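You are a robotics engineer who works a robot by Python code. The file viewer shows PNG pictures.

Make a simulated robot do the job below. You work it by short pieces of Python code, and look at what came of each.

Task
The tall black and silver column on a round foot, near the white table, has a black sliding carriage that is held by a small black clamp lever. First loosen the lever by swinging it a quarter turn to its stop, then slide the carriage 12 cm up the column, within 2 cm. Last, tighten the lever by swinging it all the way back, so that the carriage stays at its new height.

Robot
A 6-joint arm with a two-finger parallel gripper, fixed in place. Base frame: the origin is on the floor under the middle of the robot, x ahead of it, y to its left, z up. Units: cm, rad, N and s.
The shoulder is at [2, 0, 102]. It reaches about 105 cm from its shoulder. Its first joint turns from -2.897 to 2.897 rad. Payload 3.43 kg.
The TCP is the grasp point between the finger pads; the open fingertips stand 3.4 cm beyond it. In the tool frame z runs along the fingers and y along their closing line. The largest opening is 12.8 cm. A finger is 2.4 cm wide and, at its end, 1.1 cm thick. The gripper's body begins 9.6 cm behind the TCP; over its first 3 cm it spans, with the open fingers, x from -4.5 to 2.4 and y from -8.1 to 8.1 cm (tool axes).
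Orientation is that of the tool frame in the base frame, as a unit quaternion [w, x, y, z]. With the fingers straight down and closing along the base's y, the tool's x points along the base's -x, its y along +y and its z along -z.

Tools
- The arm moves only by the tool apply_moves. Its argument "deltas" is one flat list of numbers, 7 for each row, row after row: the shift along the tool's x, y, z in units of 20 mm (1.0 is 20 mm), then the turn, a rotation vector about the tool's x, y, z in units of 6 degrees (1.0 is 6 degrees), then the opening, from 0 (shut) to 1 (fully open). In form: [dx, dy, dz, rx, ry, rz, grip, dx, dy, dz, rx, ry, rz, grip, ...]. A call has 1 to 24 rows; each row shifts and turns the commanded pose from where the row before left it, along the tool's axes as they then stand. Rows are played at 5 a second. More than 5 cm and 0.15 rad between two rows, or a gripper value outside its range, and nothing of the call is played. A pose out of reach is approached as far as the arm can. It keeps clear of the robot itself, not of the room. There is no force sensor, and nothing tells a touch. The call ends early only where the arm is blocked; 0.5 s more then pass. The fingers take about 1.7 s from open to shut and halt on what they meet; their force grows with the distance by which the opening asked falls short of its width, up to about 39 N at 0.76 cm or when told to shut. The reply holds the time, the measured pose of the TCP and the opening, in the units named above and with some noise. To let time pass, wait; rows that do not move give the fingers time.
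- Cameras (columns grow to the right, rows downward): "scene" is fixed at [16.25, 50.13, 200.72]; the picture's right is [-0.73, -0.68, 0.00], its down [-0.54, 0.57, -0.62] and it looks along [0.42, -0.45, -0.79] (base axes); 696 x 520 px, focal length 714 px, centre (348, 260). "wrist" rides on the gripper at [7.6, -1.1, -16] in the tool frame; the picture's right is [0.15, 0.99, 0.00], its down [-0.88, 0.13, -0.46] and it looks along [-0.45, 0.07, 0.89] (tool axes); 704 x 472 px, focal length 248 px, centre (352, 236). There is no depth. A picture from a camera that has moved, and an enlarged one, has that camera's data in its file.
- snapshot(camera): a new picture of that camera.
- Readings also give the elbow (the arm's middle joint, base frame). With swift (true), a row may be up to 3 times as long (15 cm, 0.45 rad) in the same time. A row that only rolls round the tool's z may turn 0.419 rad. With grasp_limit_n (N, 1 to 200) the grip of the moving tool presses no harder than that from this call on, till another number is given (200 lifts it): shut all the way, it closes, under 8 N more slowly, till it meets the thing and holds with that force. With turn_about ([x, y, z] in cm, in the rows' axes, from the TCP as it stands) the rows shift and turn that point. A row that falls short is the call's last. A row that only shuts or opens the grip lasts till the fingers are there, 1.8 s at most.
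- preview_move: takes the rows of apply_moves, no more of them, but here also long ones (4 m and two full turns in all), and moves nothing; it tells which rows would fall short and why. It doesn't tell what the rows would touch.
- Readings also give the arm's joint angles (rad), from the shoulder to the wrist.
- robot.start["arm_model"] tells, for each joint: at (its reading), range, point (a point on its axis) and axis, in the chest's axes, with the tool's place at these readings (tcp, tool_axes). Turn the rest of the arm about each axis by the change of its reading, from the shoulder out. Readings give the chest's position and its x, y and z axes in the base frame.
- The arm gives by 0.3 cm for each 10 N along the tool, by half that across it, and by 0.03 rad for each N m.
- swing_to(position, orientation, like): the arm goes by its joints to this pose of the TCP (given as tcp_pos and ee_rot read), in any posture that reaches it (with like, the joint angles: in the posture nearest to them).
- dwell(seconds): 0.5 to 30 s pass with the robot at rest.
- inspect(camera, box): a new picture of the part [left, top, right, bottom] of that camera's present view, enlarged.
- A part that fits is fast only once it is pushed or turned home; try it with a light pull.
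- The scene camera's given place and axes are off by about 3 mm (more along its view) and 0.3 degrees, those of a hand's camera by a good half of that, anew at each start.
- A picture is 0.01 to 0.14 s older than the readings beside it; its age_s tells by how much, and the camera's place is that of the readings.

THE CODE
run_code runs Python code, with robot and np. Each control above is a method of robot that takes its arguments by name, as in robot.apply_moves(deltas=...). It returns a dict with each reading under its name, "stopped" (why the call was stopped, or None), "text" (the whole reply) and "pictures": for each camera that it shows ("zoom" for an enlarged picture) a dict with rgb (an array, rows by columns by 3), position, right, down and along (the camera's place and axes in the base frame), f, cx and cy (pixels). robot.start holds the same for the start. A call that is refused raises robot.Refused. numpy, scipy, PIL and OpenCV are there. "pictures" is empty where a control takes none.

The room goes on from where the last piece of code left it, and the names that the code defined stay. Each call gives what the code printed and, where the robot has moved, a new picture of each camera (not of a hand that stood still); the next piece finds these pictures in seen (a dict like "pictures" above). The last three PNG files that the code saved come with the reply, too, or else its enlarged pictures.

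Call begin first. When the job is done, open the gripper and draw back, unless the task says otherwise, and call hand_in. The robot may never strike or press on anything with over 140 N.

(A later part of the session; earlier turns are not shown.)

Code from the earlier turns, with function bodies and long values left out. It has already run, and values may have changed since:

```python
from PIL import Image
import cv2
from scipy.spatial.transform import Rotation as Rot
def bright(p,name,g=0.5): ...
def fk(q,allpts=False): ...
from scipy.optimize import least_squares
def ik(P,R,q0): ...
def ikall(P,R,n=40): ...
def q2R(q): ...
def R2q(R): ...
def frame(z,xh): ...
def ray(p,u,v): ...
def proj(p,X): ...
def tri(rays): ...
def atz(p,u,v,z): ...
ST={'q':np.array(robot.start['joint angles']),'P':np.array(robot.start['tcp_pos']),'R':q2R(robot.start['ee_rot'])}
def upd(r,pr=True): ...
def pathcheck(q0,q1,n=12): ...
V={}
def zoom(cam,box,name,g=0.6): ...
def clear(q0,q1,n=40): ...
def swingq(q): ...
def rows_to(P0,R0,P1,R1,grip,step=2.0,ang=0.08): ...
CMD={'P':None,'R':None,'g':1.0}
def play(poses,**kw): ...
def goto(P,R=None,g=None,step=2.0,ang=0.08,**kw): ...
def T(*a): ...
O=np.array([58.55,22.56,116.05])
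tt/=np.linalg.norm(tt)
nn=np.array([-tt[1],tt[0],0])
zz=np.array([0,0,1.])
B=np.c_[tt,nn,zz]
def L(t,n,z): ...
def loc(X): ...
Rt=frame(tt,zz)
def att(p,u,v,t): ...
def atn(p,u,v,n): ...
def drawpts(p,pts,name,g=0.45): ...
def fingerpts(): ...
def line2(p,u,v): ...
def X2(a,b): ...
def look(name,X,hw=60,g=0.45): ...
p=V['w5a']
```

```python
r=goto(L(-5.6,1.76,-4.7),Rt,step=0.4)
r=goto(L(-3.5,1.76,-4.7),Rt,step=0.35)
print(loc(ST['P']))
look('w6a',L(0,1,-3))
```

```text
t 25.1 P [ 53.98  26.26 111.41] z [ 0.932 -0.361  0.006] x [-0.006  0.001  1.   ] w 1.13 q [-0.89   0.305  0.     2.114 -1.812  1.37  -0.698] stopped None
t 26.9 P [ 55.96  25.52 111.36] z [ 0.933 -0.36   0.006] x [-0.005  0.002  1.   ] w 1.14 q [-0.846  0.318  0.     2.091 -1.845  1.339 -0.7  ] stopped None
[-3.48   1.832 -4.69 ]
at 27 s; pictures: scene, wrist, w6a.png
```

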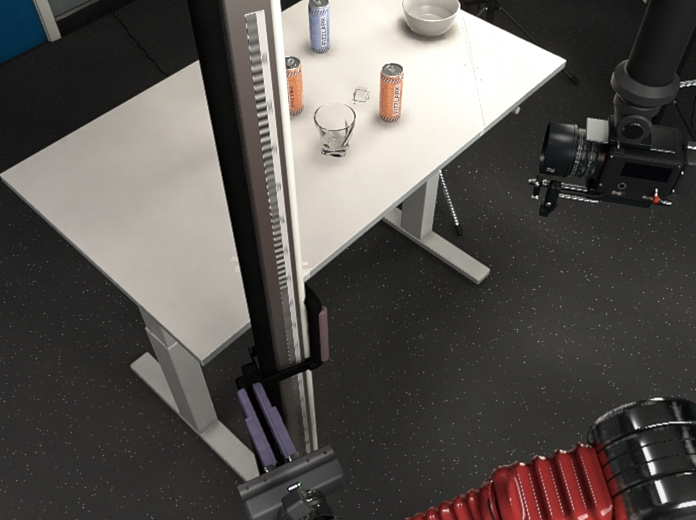

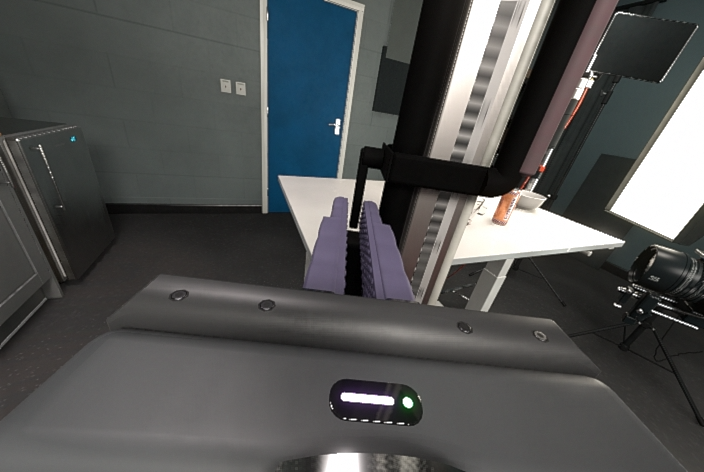

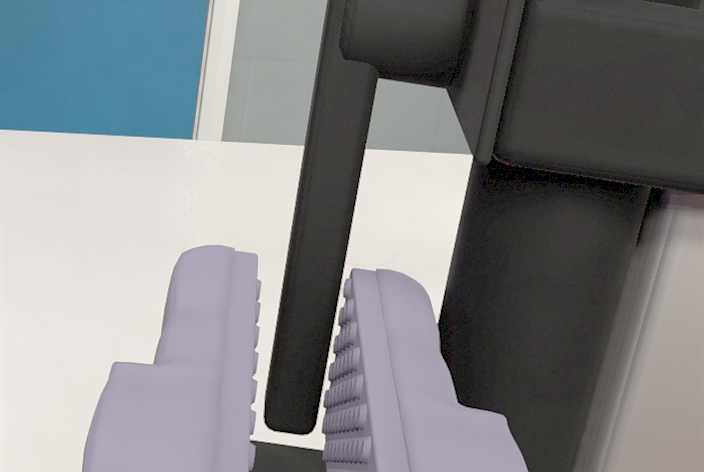

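```python
r=goto(L(-2.2,1.73,-4.7),Rt,step=0.33)
r=play([(L(-2.2,1.68,-4.7),Rt,0.0)]*8,grasp_limit_n=12)
print(loc(ST['P']))
look('w7a',L(0,1,-2))
def swing(P0,R0,a0,a1,da=3.0,rot=1.0,C=None):
    # positive angle: about +n, tip from down toward -t
    C=O if C is None else C
    n=int(np.ceil(abs(a1-a0)/da)); out=[]
    for i in range(1,n+1):
        Q=Rot.from_rotvec(nn*np.radians((a1-a0)*i/n)).as_matrix()
        out.append((C+Q@(P0-C),Q@R0,CMD['g']))
    return out
ps=swing(CMD['P'],CMD['R'],0,7,da=1.2); print(loc(ps[-1][0]),ps[-1][1][:,2])
r=play(ps); print(loc(ST['P']),loc(CMD['P']))
look('w7b',L(0,1,-2))
zoom('scene',[215,330,315,430],'s7a',0.45)
```

```text
t 27.9 P [ 57.28  24.95 111.4 ] z [ 0.932 -0.361  0.003] x [-0.003  0.001  1.   ] w 1.13 q [-0.819  0.326  0.     2.077 -1.864  1.319 -0.698] stopped None
t 30.5 P [ 57.19  24.81 111.31] z [ 0.932 -0.363  0.006] x [-0.005  0.002  1.   ] w 0.77 q [-0.819  0.328  0.     2.077 -1.861  1.325 -0.7  ] stopped None
[-2.077  1.612 -4.74 ]
[-2.756  1.68  -4.397] [ 0.926 -0.356 -0.122]
t 32.0 P [ 57.1   24.99 111.56] z [ 0.925 -0.364 -0.114] x [ 0.106 -0.042  0.994] w 0.77 q [-0.819  0.274  0.     2.051 -1.751  1.222 -0.806] stopped None
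[-2.226  1.747 -4.49 ] [-2.756  1.68  -4.397]
at 32 s; pictures: scene, wrist, w7a.png, w7b.png, s7a.png
```

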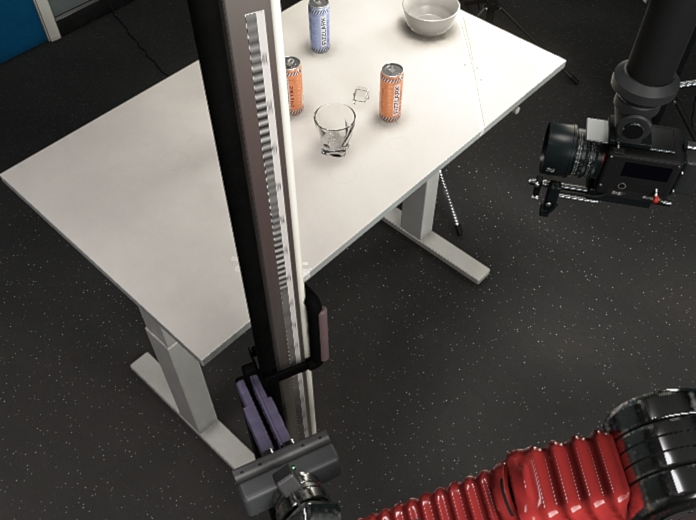

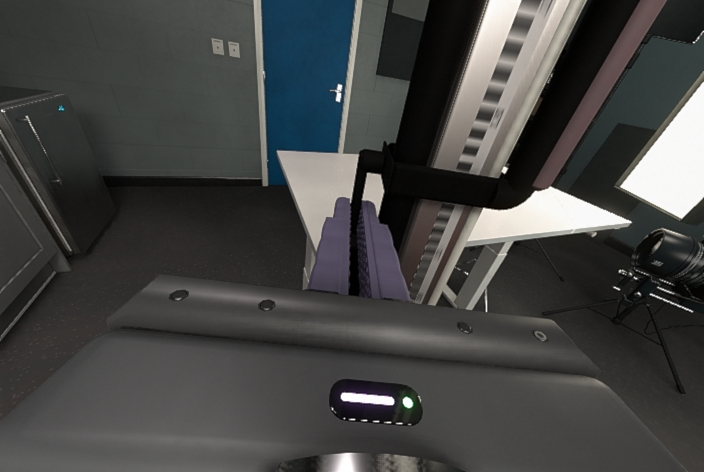

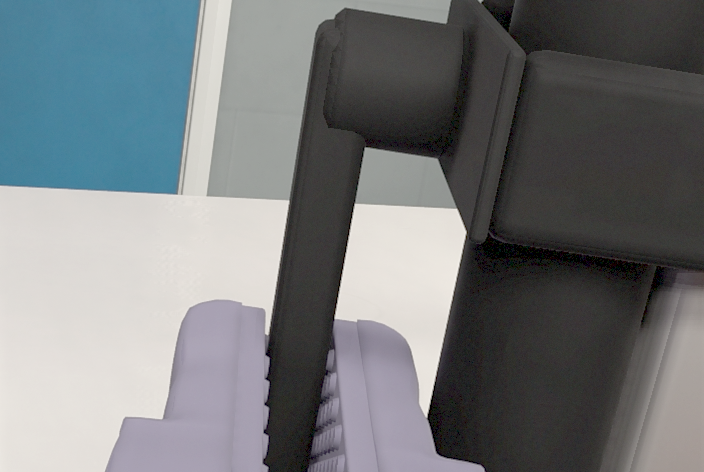

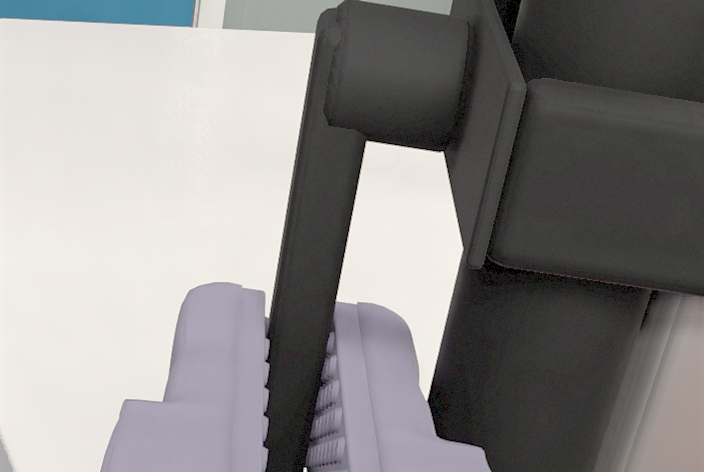

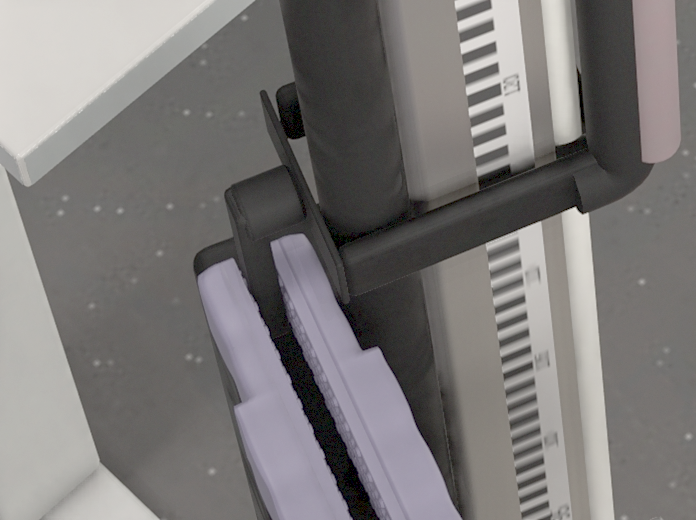

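```python
r=play(swing(CMD['P'],CMD['R'],7,0,da=1.5)); print(loc(ST['P']),loc(CMD['P']))
r=play(swing(CMD['P'],CMD['R'],0,-7,da=1.2)); print(loc(ST['P']),loc(CMD['P']))
look('w8b',L(0,1,-2))
zoom('scene',[215,330,315,430],'s8a',0.45)
```

```text
t 33.4 P [ 57.24  24.79 111.36] z [ 0.93  -0.367 -0.004] x [ 0.004 -0.001  1.   ] w 0.77 q [-0.819  0.325  0.     2.073 -1.852  1.318 -0.707] stopped None
[-2.023  1.611 -4.69 ] [-2.2   1.68 -4.7 ]
t 34.9 P [ 57.83  24.62 111.18] z [ 0.924 -0.365  0.117] x [-0.108  0.044  0.993] w 0.76 q [-0.805  0.389  0.     2.082 -1.953  1.426 -0.62 ] stopped None
[-1.412  1.664 -4.87 ] [-1.611  1.68  -4.933]
at 35 s; pictures: scene, wrist, w8b.png, s8a.png
```

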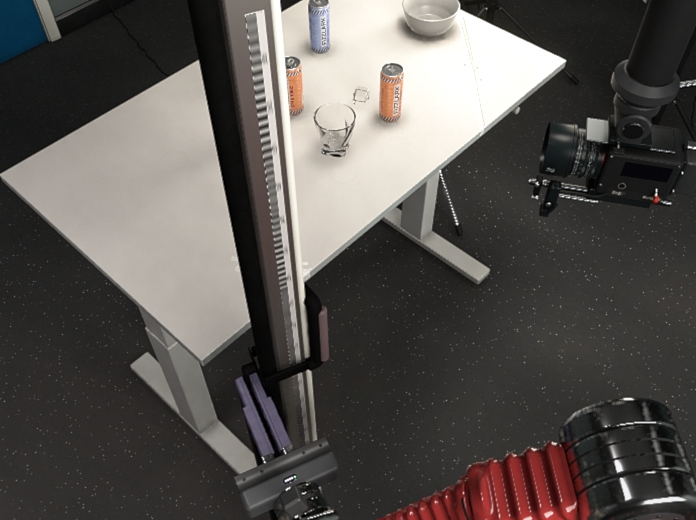

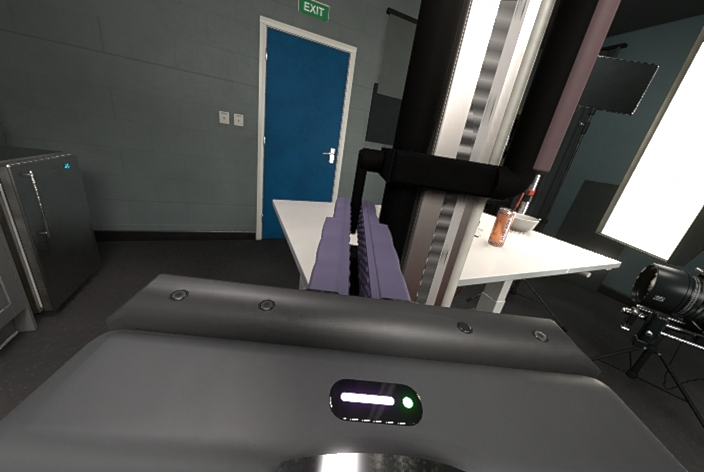

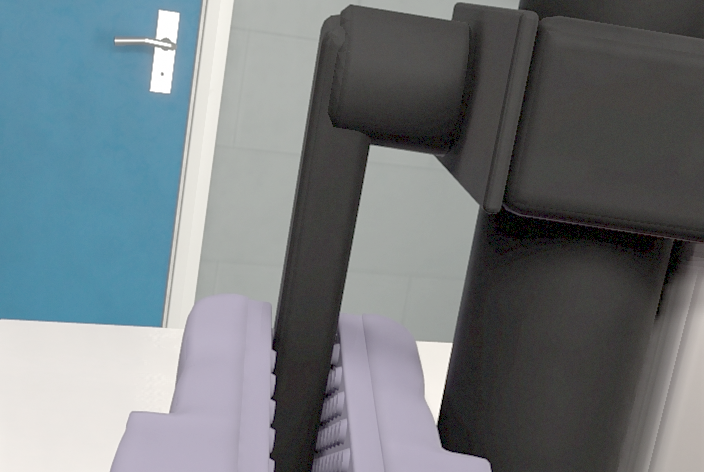

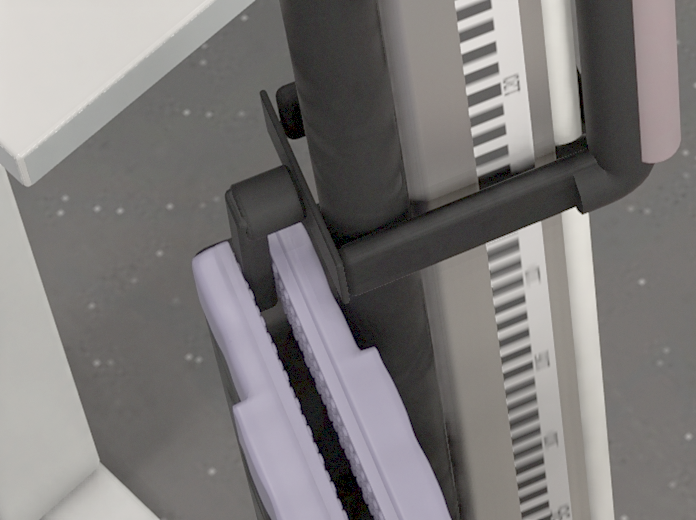

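```python
r=play(swing(CMD['P'],CMD['R'],-7,-10,da=1.5))
P0=CMD['P']+0.07*nn
r=play([(P0,CMD['R'],1.1/12.8)]*6)
r=goto(CMD['P']-6.5*tt,step=0.5)
def Ra(al,pitch=0):
    al=np.radians(al); p=np.radians(pitch); return frame((np.cos(al)*tt-np.sin(al)*nn)*np.cos(p)+np.sin(p)*zz,zz)
RP=Ra(35)
def pushpose(th,r=4.4,R=RP,ct=np.array([1.1,-0.4,3.3]),side=-1,h=0,n=1.95):
    a=np.radians(th); c=L(r*np.sin(a)+side*.5*np.cos(a),n,h-r*np.cos(a)+side*.5*np.sin(a)); return c-R@ct
for th in (-20,0,30,60,90):
    q,e=ik(pushpose(th),RP,ST['q']); print(th,loc(pushpose(th)),q,round(e,3))
look('w9a',L(0,1,-3))
zoom('scene',[215,330,315,430],'s9a',0.45)
```

```text
t 35.5 P [ 58.11  24.56 111.06] z [ 0.917 -0.361  0.168] x [-0.156  0.063  0.986] w 0.76 q [-0.796  0.419  0.     2.082 -1.991  1.475 -0.588] stopped None
t 36.8 P [ 58.    24.67 111.09] z [ 0.917 -0.355  0.18 ] x [-0.169  0.063  0.984] w 1.07 q [-0.794  0.421  0.     2.084 -2.005  1.482 -0.576] stopped None
t 39.7 P [ 51.89  26.86 111.09] z [ 0.918 -0.353  0.178] x [-0.168  0.061  0.984] w 1.09 q [-0.927  0.38   0.     2.152 -1.899  1.562 -0.579] stopped None
-20 [-4.907  3.515 -5.064] [-0.889  0.653  0.     1.541 -1.394  1.811 -0.926] 0.0
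0 [-3.433  3.515 -5.5  ] [-0.867  0.669  0.     1.524 -1.408  1.793 -0.93 ] 0.0
30 [-1.166  3.515 -5.161] [-0.833  0.683  0.     1.491 -1.432  1.769 -0.954] 0.0
60 [ 0.628  3.515 -3.733] [-0.807  0.681  0.     1.454 -1.455  1.752 -0.996] 0.0
90 [ 1.467  3.515 -1.6  ] [-0.795  0.665  0.     1.424 -1.469  1.747 -1.044] 0.0
at 40 s; pictures: scene, wrist, w9a.png, s9a.png
```

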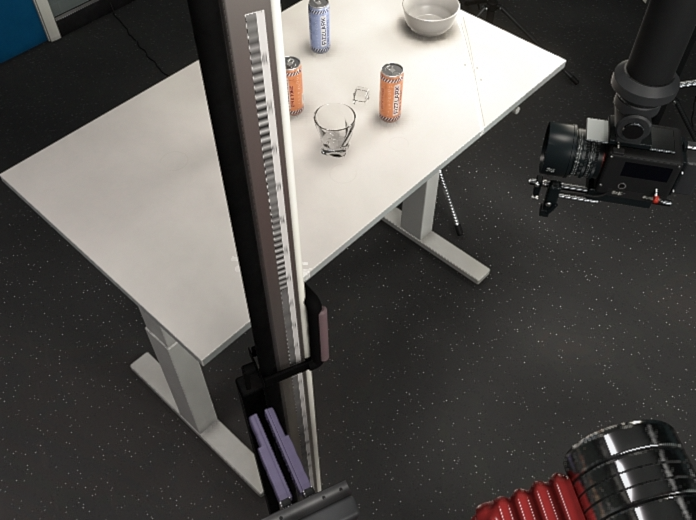

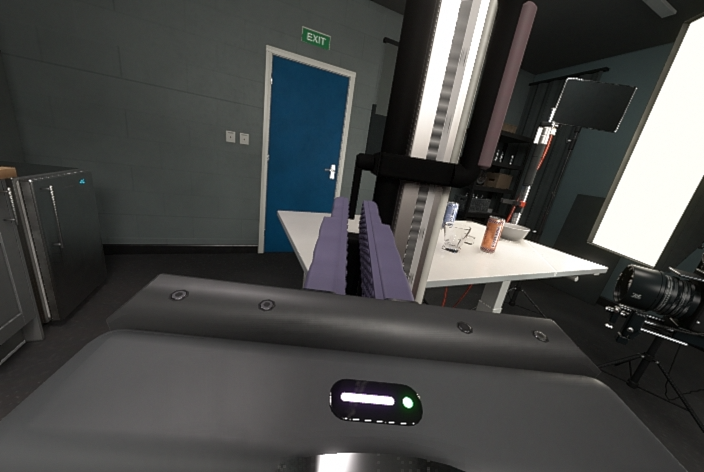

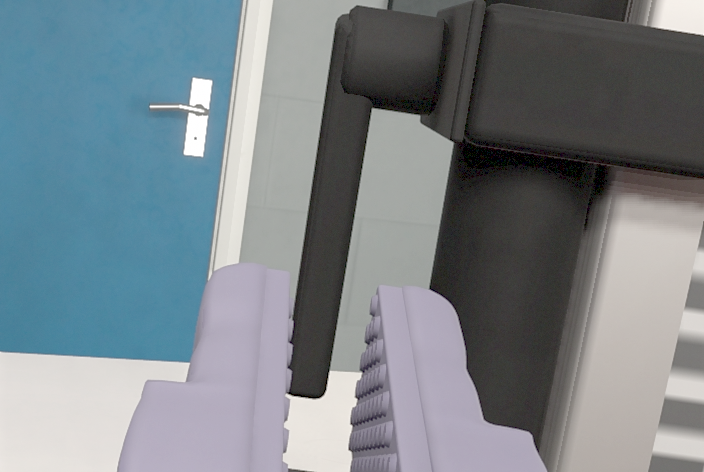

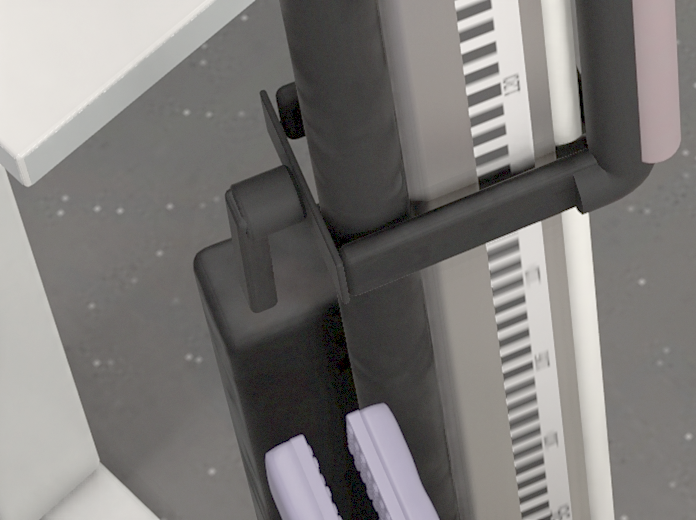

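```python
r=goto(pushpose(-20)-2*tt+0.5*nn,RP,g=0.0,ang=0.06)
r=goto(pushpose(-5),step=0.6); print(loc(ST['P']),loc(CMD['P']))
look('w10a',L(1,1,-3))
r=play([(pushpose(th),RP,0.0) for th in np.arange(-2,46,3.0)]); print(loc(ST['P']),loc(CMD['P']))
look('w10b',L(2,1,-2))
zoom('scene',[205,310,305,410],'s10a',0.45)
```

```text
t 42.3 P [ 53.6   28.83 111.02] z [ 0.558 -0.83   0.001] x [0.001 0.001 1.   ] w 0.01 q [-0.923  0.648  0.     1.546 -1.377  1.836 -0.925] stopped None
t 43.8 P [ 56.34  27.08 110.64] z [ 0.56  -0.828  0.003] x [0.001 0.004 1.   ] w 0.01 q [-0.873  0.663  0.     1.531 -1.41   1.798 -0.932] stopped None
[-3.686  3.425 -5.41 ] [-3.814  3.515 -5.44 ]
t 47.3 P [ 59.53  25.86 111.35] z [ 0.559 -0.829  0.   ] x [0.003 0.002 1.   ] w 0.01 q [-0.82   0.681  0.     1.478 -1.445  1.759 -0.976] stopped None
[-0.27   3.432 -4.7  ] [-0.298  3.515 -4.659]
at 47 s; pictures: scene, wrist, w10a.png, w10b.png, s10a.png
```

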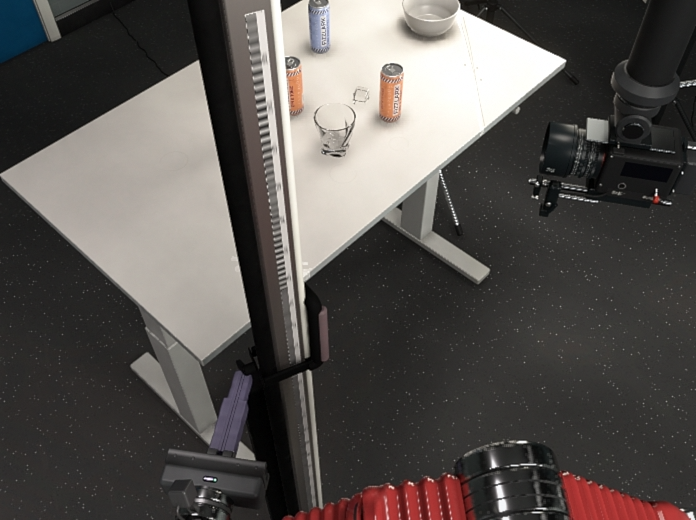

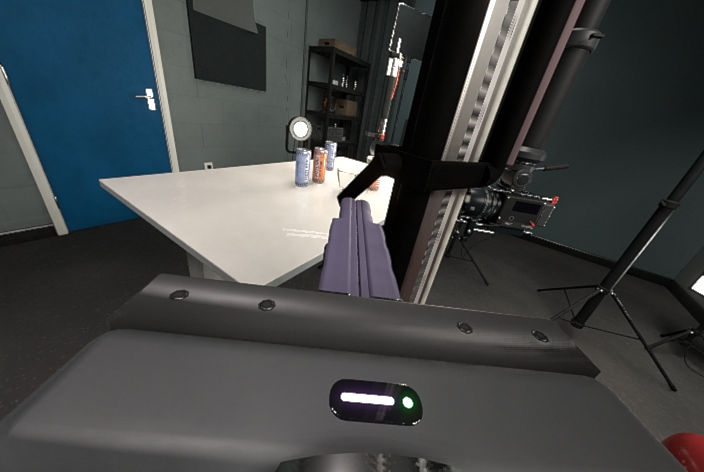

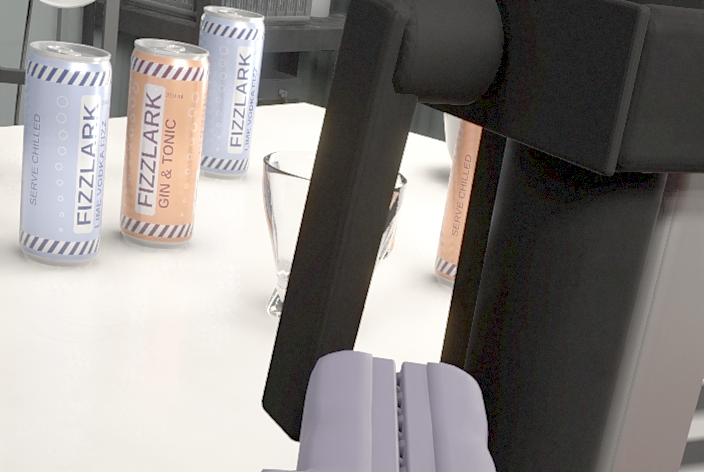

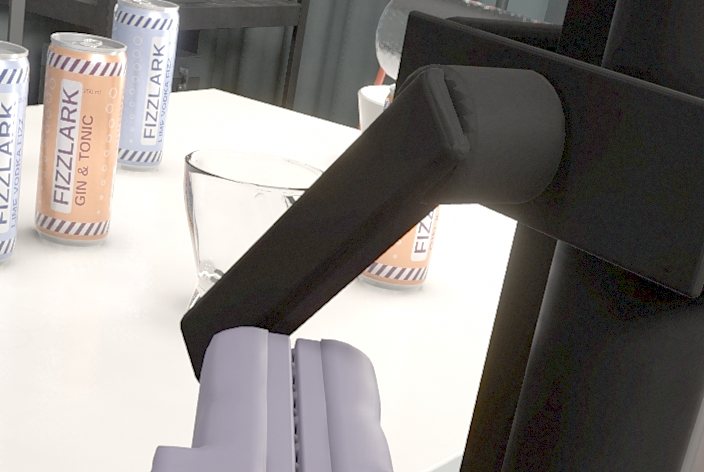

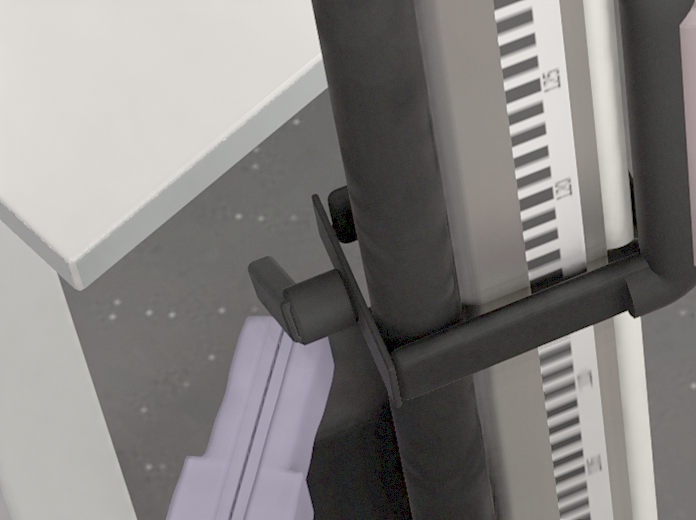

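```python
def ang(p,u,v,n=1.83):
    x=atn(p,u,v,n); return x, round(float(np.degrees(np.arctan2(x[0],-x[2]))),1), round(float(np.hypot(x[0],x[2])),2)
print(ang(V['w10b'],180,322),ang(V['w10b'],197,378))
r=play([(pushpose(th),RP,0.0) for th in np.arange(46,85.1,3.0)]); print(loc(ST['P']),loc(CMD['P']))
look('w11b',L(2.5,1,0))
zoom('scene',[205,310,305,410],'s11a',0.45)
```

```text
(array([ 4.687,  1.83 , -4.087]), 48.9, 6.22) (array([ 4.052,  1.83 , -4.735]), 40.6, 6.23)
t 50.4 P [ 61.39  25.25 114.05] z [ 0.56  -0.828  0.001] x [0.003 0.003 1.   ] w 0.01 q [-0.796  0.667  0.     1.429 -1.47   1.744 -1.04 ] stopped None
[ 1.685  3.53  -2.   ] [ 1.407  3.515 -1.982]
at 50 s; pictures: scene, wrist, w11b.png, s11a.png
```

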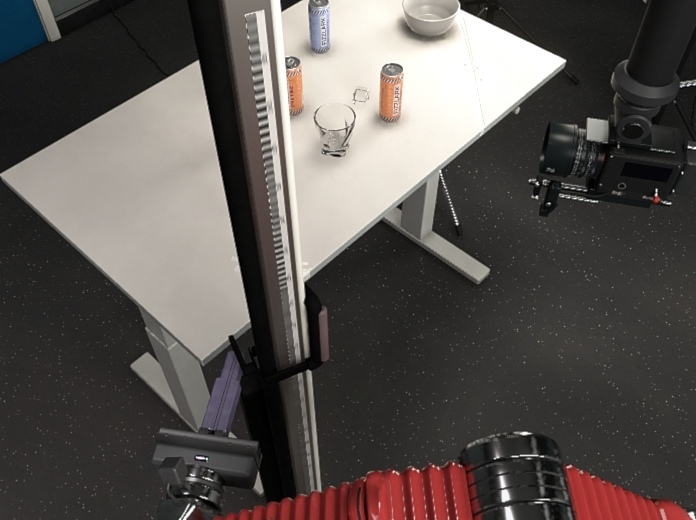

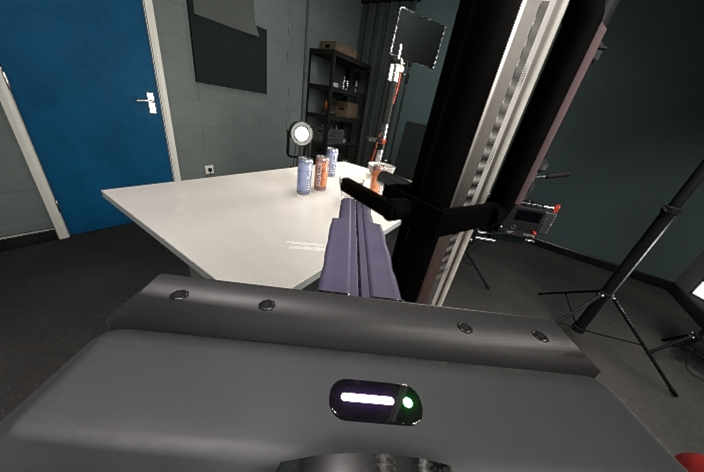

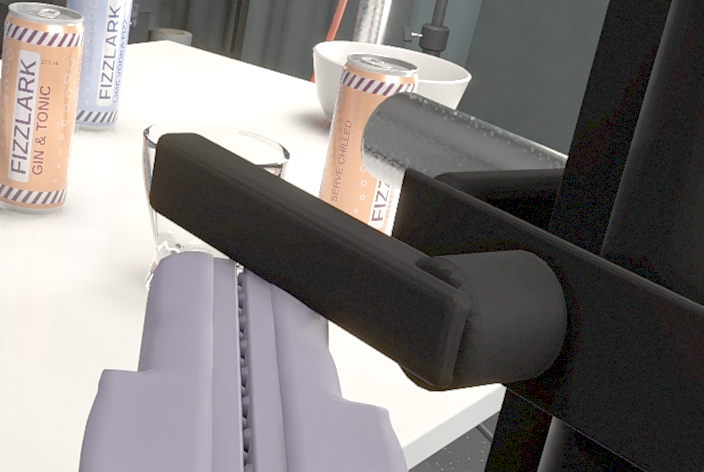

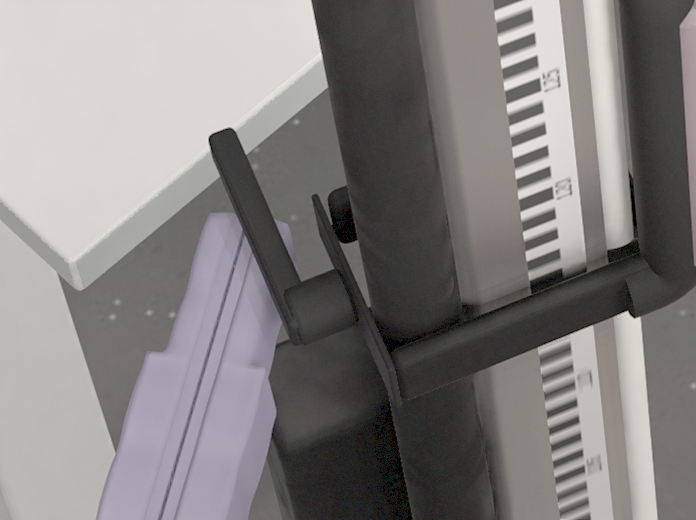

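```python
p=V['w11b']
print(ang(p,157,138),ang(p,149,203),ang(p,440,387),ang(p,460,297))
for k,th in enumerate((89,92,95)):
    r=play([(pushpose(th-1.5),RP,0.0),(pushpose(th),RP,0.0)]); print(th,loc(ST['P']),loc(CMD['P']))
    zoom('scene',[205,310,305,410],'s12%d'%k,0.45)
ims=[V[k]['rgb'][100:420,180:420] for k in ('s11a','s120','s121','s122')]
Image.fromarray((255*(np.hstack(ims)/255.)**.45).astype(np.uint8)).save('a.png')
look('w12b',L(2.5,1,0))
```

```text
(array([6.087, 1.83 , 0.332]), 93.1, 6.1) (array([ 6.072,  1.83 , -0.633]), 84.0, 6.1) (array([-0.351,  1.83 , -0.735]), -25.6, 0.81) (array([-0.328,  1.83 ,  0.379]), -139.1, 0.5)
t 51.0 P [ 61.38  25.25 114.08] z [ 0.564 -0.826 -0.006] x [ 0.009 -0.001  1.   ] w 0.01 q [-0.796  0.661  0.     1.431 -1.466  1.74  -1.044] stopped None
89 [ 1.675  3.527 -1.97 ] [ 1.458  3.515 -1.677]
t 51.7 P [ 61.17  25.27 114.3 ] z [ 0.561 -0.828 -0.013] x [ 0.01  -0.008  1.   ] w 0.01 q [-0.796  0.658  0.     1.428 -1.463  1.738 -1.047] stopped None
92 [ 1.472  3.47  -1.75 ] [ 1.482  3.515 -1.446]
t 52.3 P [ 61.35  25.3  114.6 ] z [ 0.56  -0.828 -0.011] x [ 0.007 -0.008  1.   ] w 0.01 q [-0.796  0.658  0.     1.422 -1.463  1.74  -1.052] stopped None
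95 [ 1.629  3.563 -1.45 ] [ 1.494  3.515 -1.215]
at 52 s; pictures: scene, wrist, s122.png, a.png, w12b.png
```

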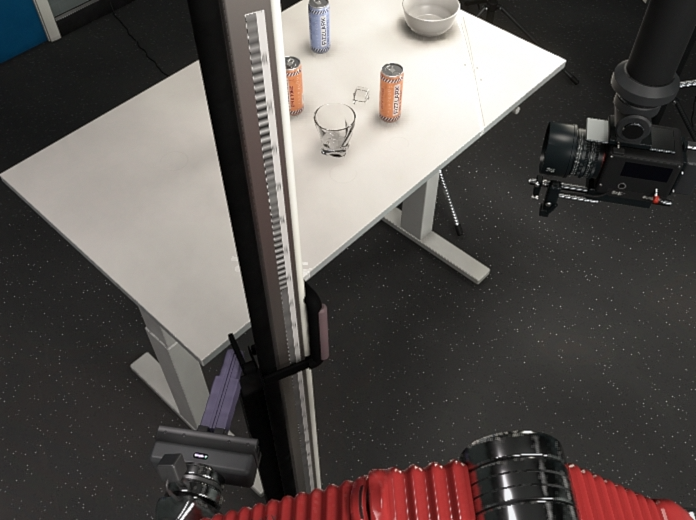

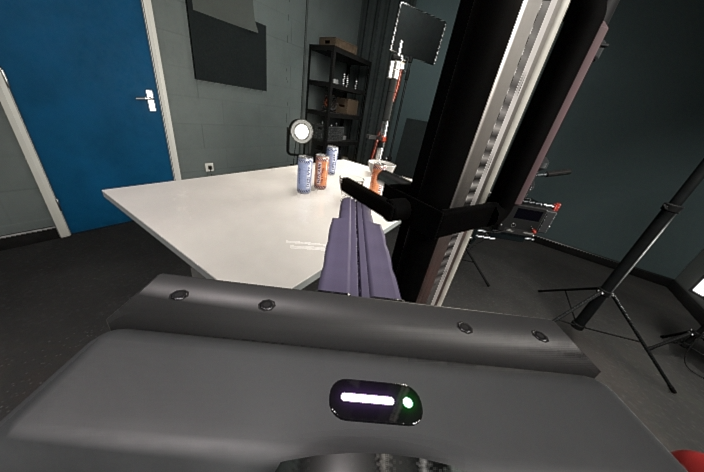

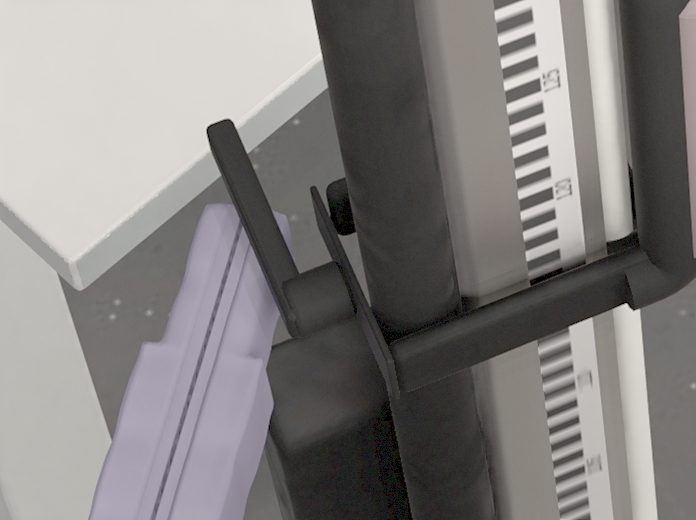

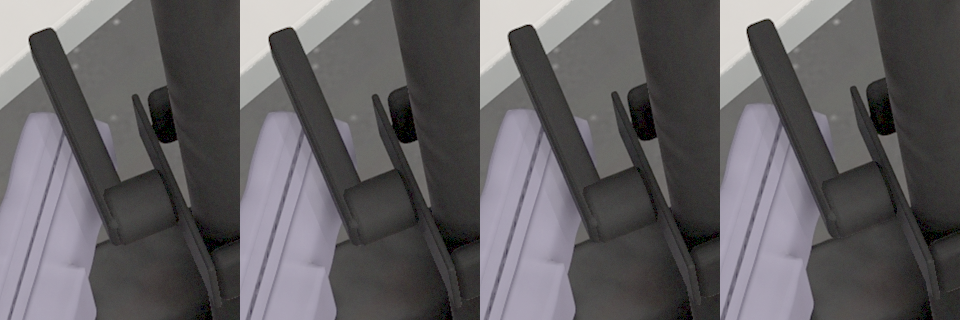

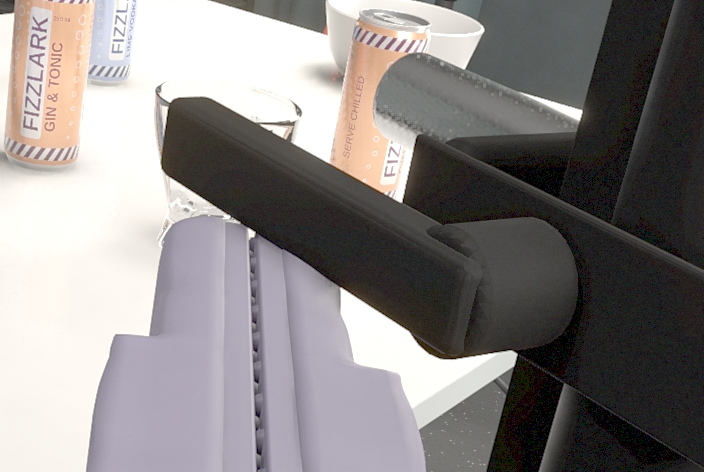

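```python
r=goto(CMD['P']-1.5*zz,step=0.4)
r=goto(CMD['P']-9*RP[:,2],step=1.5)
robot.dwell(seconds=2)
zoom('scene',[205,310,305,410],'s13a',0.45)
r=goto(L(-14,4,2),Ra(15),g=0.35)
r=goto(L(-13,-8.5,5),Rt)
V['w13']=robot.snapshot(camera='wrist')['pictures']['wrist']
look('w13a',L(-3,-7,6),hw=130)
```

```text
t 53.4 P [ 61.47  25.14 113.39] z [ 0.563 -0.826  0.004] x [-0.001  0.005  1.   ] w 0.01 q [-0.794  0.674  0.     1.435 -1.473  1.744 -1.028] stopped None
t 55.3 P [ 56.12  32.86 113.4 ] z [ 0.561 -0.828  0.003] x [0.    0.003 1.   ] w 0.01 q [-0.927  0.733  0.     1.33  -1.414  1.862 -1.058] stopped None
t 58.8 P [ 46.97  31.34 118.07] z [ 0.81  -0.587  0.005] x [-0.003  0.004  1.   ] w 4.47 q [-1.08   0.346  0.     1.843 -1.494  1.686 -0.949] stopped None
t 60.7 P [ 43.43  19.32 121.26] z [ 0.933 -0.36   0.006] x [-0.005  0.002  1.   ] w 4.47 q [-1.005 -0.124  0.     2.335 -1.693  1.417 -0.92 ] stopped None
at 61 s; pictures: scene, wrist, s13a.png, w13a.png
```

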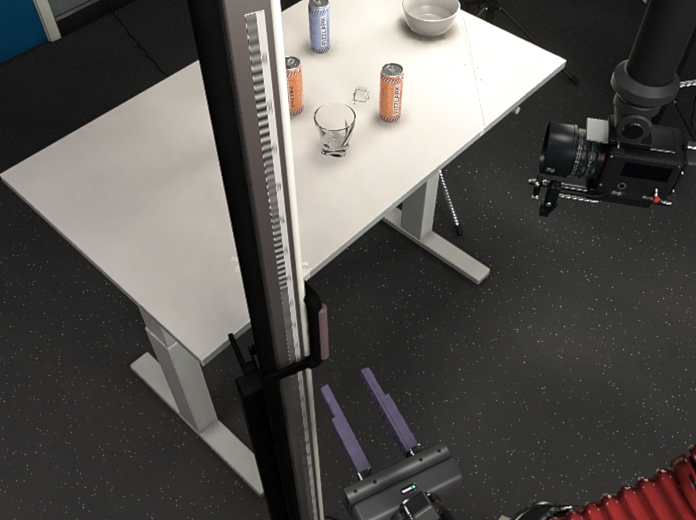

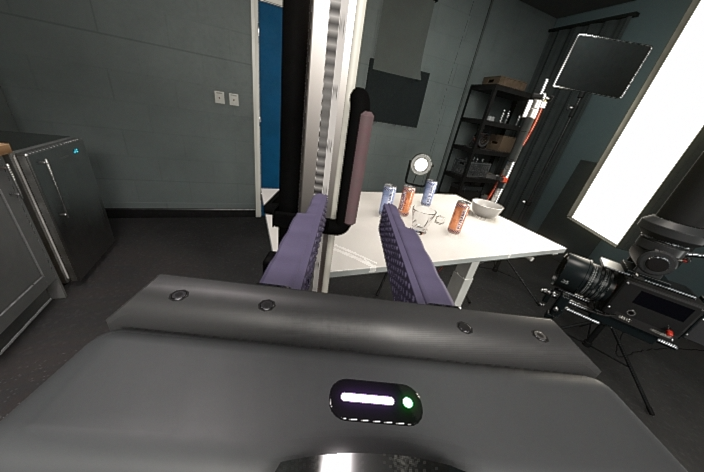

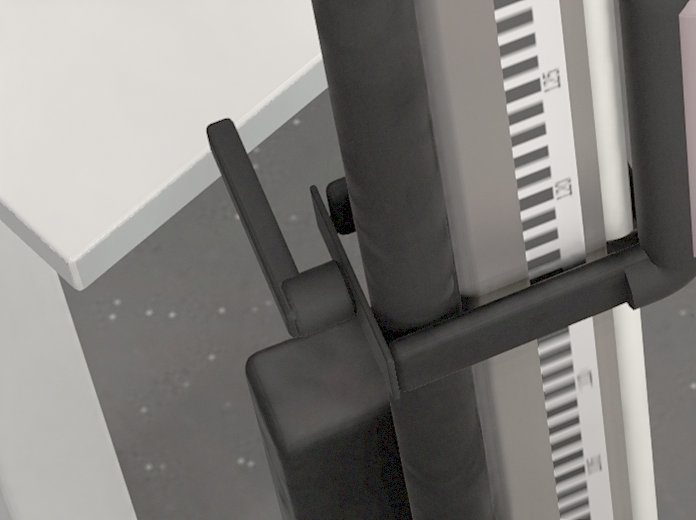

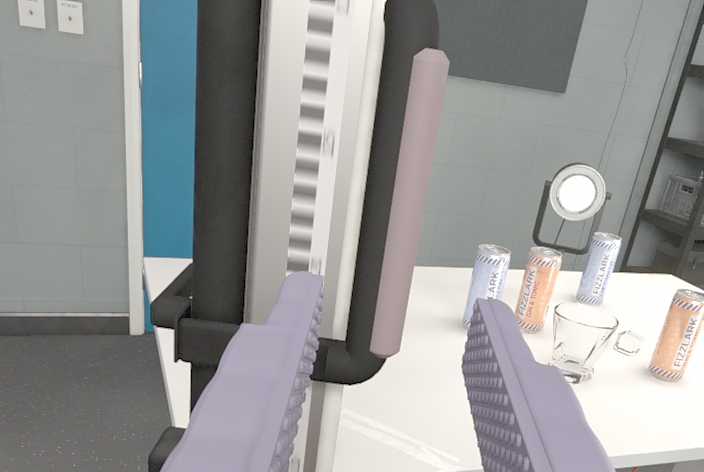

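```python
def fitc(ls):
    def f(x): return [ s*(d[0]*(x[1]-o[1])-d[1]*(x[0]-o[0]))-x[2] for (o,d),s in ls]
    s=least_squares(f,[-2,-8,1]); return s.x,s.fun
# side: +1 if centre is left of the ray (edge is right edge)
tube=[(line2(V['w13a'],366,180),-1),(line2(V['w13a'],438,30),1),(line2(V['w1a'],324,240),-1),(line2(V['w1a'],370,240),1),(line2(V['w2a'],456,150),-1),(line2(V['s1a'],448,250),-1)]
print('tube',fitc(tube))
pink=[(line2(V['w13a'],393,200),-1),(line2(V['w13a'],424,200),1),(line2(V['w1a'],327,250),-1),(line2(V['w1a'],365,250),1),(line2(V['w2a'],491,160),-1),(line2(V['w2a'],511,160),1)]
print('pink',fitc(pink))
print('col back edge',att(V['w13a'],366,180,-2),att(V['w13a'],347,180,-2), X2(line2(V['w1a'],410,250),line2(V['w13a'],366,180)))
print('col corner',X2(line2(V['w1b'],295,420),line2(V['w13a'],330,420)))
for al in (-20,-30,-40):
  for h in (5,17):
    R=Ra(al); P=L(-2.8,-8.3,h)-2*R[:,2]; q,e=ik(P,R,ST['q']); print(al,h,q,round(e,3))
look('w13b',L(-3,-7,9),hw=75)
```

```text
tube (array([-2.429, -7.959,  0.938]), array([-0.144,  0.096, -0.041, -0.111, -0.068,  0.267]))
pink (array([-3.149, -8.835,  0.561]), array([-0.008,  0.051,  0.149,  0.117, -0.127, -0.181]))
col back edge [-2.    -7.163  8.071] [-2.    -6.426  7.961] [ 1.626 -7.143]
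col corner [-1.498 -6.927]
-20 5 [-0.598 -0.245  0.     2.449 -2.266  0.853 -0.667] 0.0
-20 17 [-0.598 -0.371  0.     2.228 -1.95   0.672 -1.1  ] 0.0
-30 5 [-0.446 -0.304  0.     2.496 -2.668  0.678 -0.38 ] 0.0
-30 17 [-0.446 -0.428  0.     2.268 -2.299  0.393 -0.803] 0.0
-40 5 [-0.403 -0.334  0.     2.498 -2.862  0.593 -0.231] 2.934
-40 17 [-0.349 -0.448  0.     2.27  -2.862  0.249 -0.271] 1.758
at 61 s; pictures: w13b.png
```

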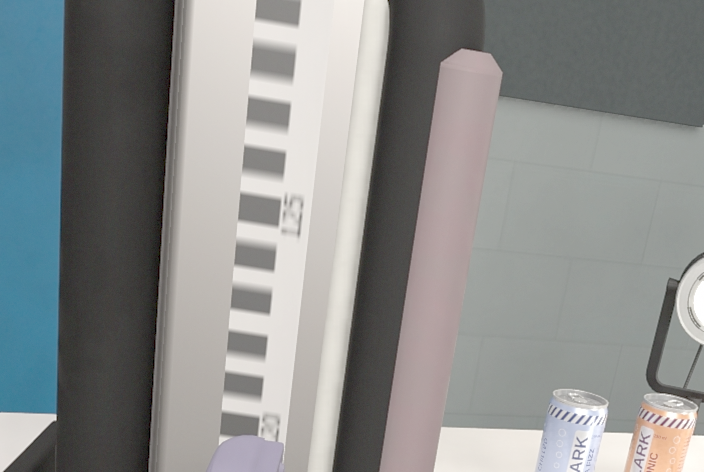

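```python
RH=Ra(-30,-15); a2=Ra(-30)[:,2]; HC=L(-2.5,-8.0,6.5)
PG=HC+0.6*a2-3.4*RH[:,2]-0.25*a2   # lower/upper tip corner allowance
for P in (PG-6*a2,PG,PG+12*zz):
    q,e=ik(P,RH,ST['q']); print(loc(P),q,round(e,3))
r=goto(PG-5*a2,RH,g=4.0/12.8,ang=0.06)
print(loc(ST['P']),loc(CMD['P']))
look('w14a',HC,hw=75)
zoom('scene',[270,290,390,410],'s14a',0.45)
```

```text
[-10.237 -12.467   7.38 ] [-0.526 -0.568  0.     2.432 -1.607  0.357 -1.432] 0.0
[-5.041 -9.467  7.38 ] [-0.446 -0.399  0.     2.328 -1.858  0.292 -1.195] 0.0
[-5.041 -9.467 19.38 ] [-0.446 -0.433  0.     2.051 -0.909  0.358 -2.187] 0.0
t 63.7 P [ 45.62  14.69 123.52] z [ 0.954  0.151 -0.259] x [0.255 0.043 0.966] w 4.18 q [-0.506 -0.541  0.     2.41  -1.634  0.337 -1.412] stopped None
[ -9.241 -11.988   7.47 ] [ -9.371 -11.967   7.38 ]
at 64 s; pictures: scene, wrist, w14a.png, s14a.png
```

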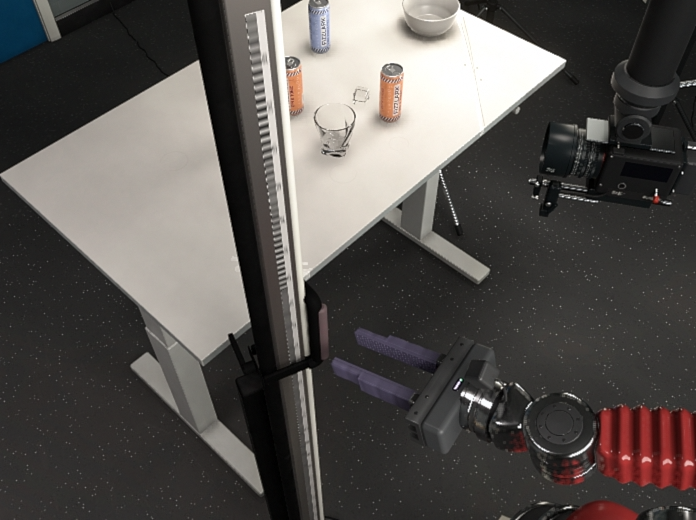

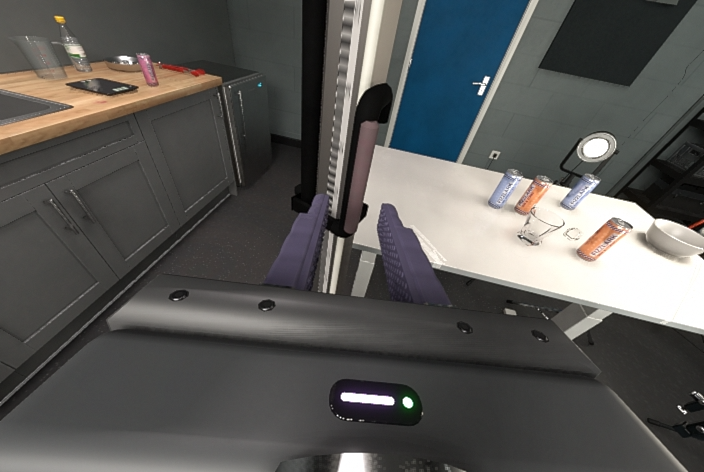

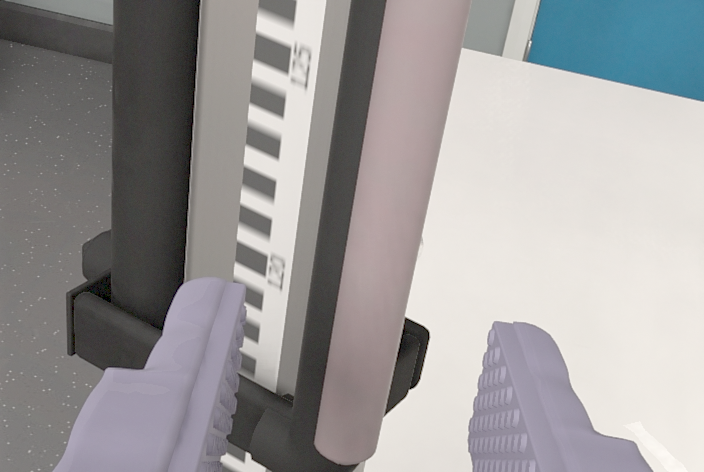

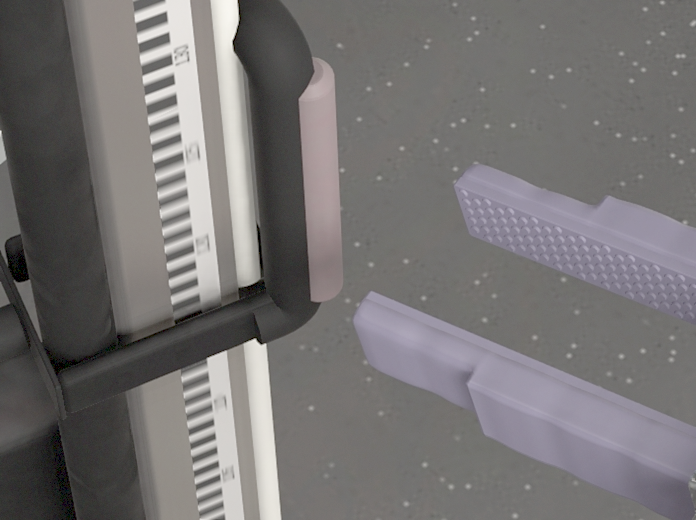

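```python
tube2=[(line2(V['w13b'],355,300),-1),(line2(V['w13b'],484,15),1),(line2(V['w1a'],324,240),-1),(line2(V['w1a'],370,240),1),(line2(V['w2a'],456,150),-1),(line2(V['w14a'],314,290),-1)]
print('tube',fitc(tube2))
print('pink',fitc([(line2(V['w13b'],405,300),-1),(line2(V['w13b'],466,300),1),(line2(V['w1a'],327,250),-1),(line2(V['w1a'],365,250),1),(line2(V['w2a'],511,160),1),(line2(V['w14a'],340,290),-1),(line2(V['w14a'],408,290),1)]))
a=T('w13b',292,216,'w14a',300,67); print('125',loc(a[0]),a[0],a[1])
a=T('w2b',579,31,'w14a',277,272); print('120',loc(a[0]),a[0],a[1])
RH=Ra(-27,0); a2=RH[:,2]
for P in (HC-(2.8+4)*a2,HC-2.8*a2,HC-2.8*a2+12*zz,HC-9*a2+12*zz):
    q,e=ik(P,RH,ST['q']); print(loc(P),q,round(e,3))
```

```text
tube (array([-2.47 , -8.064,  0.883]), array([ 0.005,  0.07 ,  0.045, -0.094,  0.098, -0.124]))
pink (array([-3.034, -8.837,  0.649]), array([-0.076,  0.098,  0.152, -0.06 , -0.205, -0.024,  0.116]))
125 [-1.467 -5.533  9.076] [ 55.194  17.923 125.126] [0.02, 0.02]
120 [-1.409 -5.544  3.976] [ 55.244  17.891 120.026] [0.03, 0.03]
[ -8.559 -11.087   6.5  ] [-0.572 -0.433  0.     2.545 -2.365  0.7   -0.644] 0.0
[-4.995 -9.271  6.5  ] [-0.506 -0.323  0.     2.468 -2.478  0.688 -0.543] 0.0
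[-4.995 -9.271 18.5  ] [-0.505 -0.43   0.     2.232 -2.065  0.46  -1.029] 0.0
[-10.519 -12.086  18.5  ] [-0.619 -0.589  0.     2.328 -1.858  0.539 -1.239] 0.0
at 64 s; pictures: none, as the robot has not moved
```

```python
HC=L(-2.47,-8.06,6.8); PG=HC-2.45*a2-0.1*RH[:,1]
r=goto(PG-3.5*a2,RH,ang=0.05)
r=goto(PG,RH,g=3.6/12.8,step=0.5); print(loc(ST['P']),loc(CMD['P']))
look('w15a',HC,hw=75)
zoom('scene',[270,290,390,410],'s15a',0.45)
```

```text
t 65.6 P [ 47.49  15.42 122.99] z [ 0.995  0.102 -0.003] x [0.003 0.    1.   ] w 4.49 q [-0.56  -0.417  0.     2.519 -2.37   0.684 -0.644] stopped None
t 67.4 P [ 50.98  15.63 123.04] z [ 0.995  0.105 -0.003] x [0.003 0.    1.   ] w 3.56 q [-0.499 -0.325  0.     2.452 -2.473  0.67  -0.553] stopped None
[-4.576 -9.186  6.99 ] [-4.698 -9.083  6.8  ]
at 67 s; pictures: scene, wrist, w15a.png, s15a.png
```

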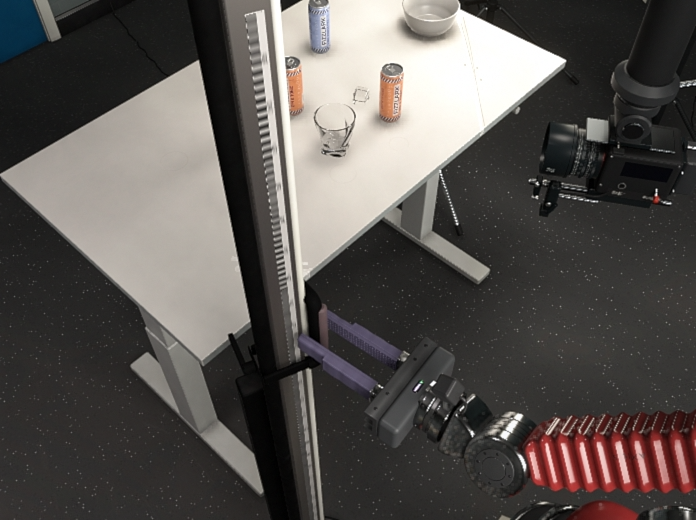

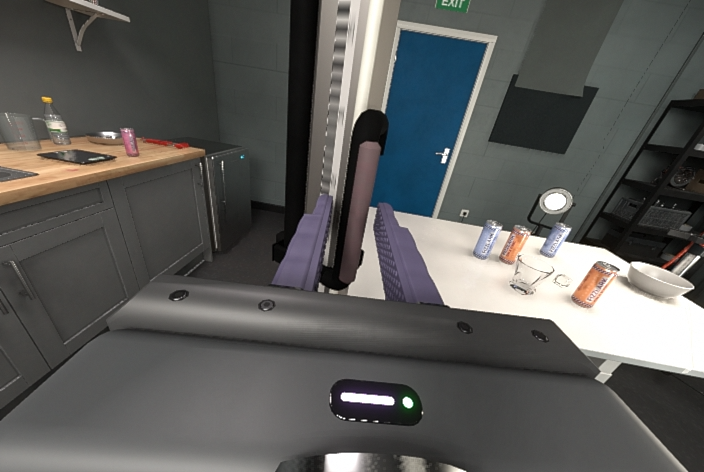

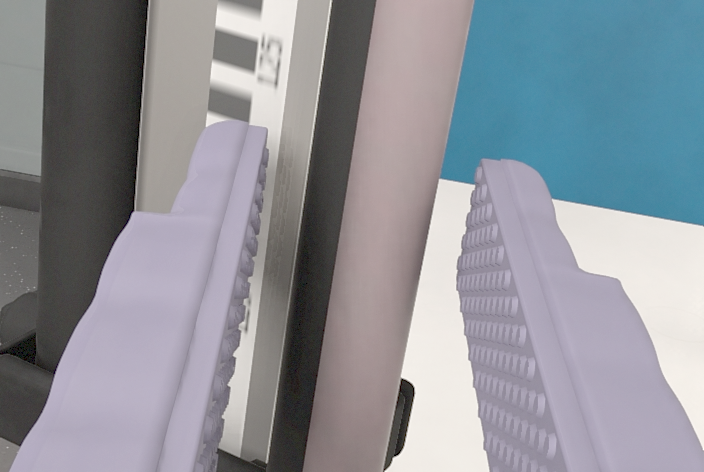

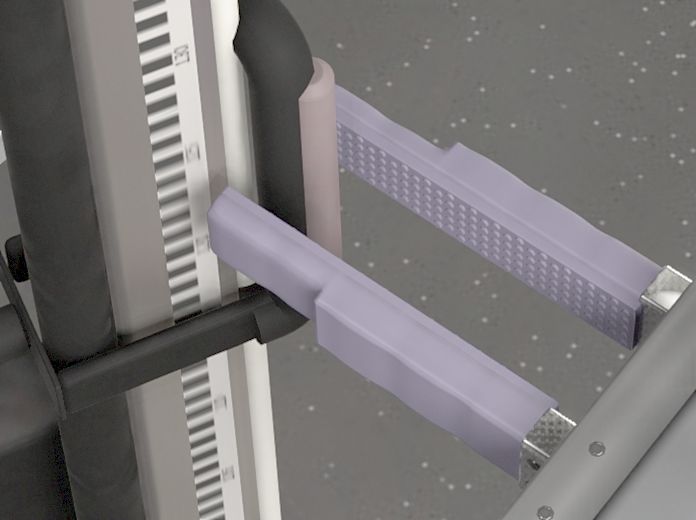

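```python
r=play([(CMD['P'],RH,0.0)]*8,grasp_limit_n=35); PH0=ST['P'].copy(); print(loc(ST['P']),loc(CMD['P']))
r=goto(PG+3*zz,RH,step=0.3); print(loc(ST['P']),loc(CMD['P']))
look('w16a',HC+3*zz,hw=75)
zoom('scene',[205,255,345,395],'s16a',0.45)
```

```text
t 69.8 P [ 50.94  15.65 123.06] z [ 0.995  0.105 -0.   ] x [-0.  0.  1.] w 2.08 q [-0.499 -0.325  0.     2.454 -2.478  0.67  -0.55 ] stopped None
[-4.621 -9.182  7.01 ] [-4.698 -9.083  6.8  ]
t 72.1 P [ 50.94  15.64 125.29] z [ 0.994  0.106 -0.031] x [0.031 0.003 1.   ] w 2.08 q [-0.497 -0.363  0.     2.4   -2.363  0.574 -0.679] stopped None
[-4.617 -9.191  9.24 ] [-4.698 -9.083  9.8  ]
at 72 s; pictures: scene, wrist, w16a.png, s16a.png
```

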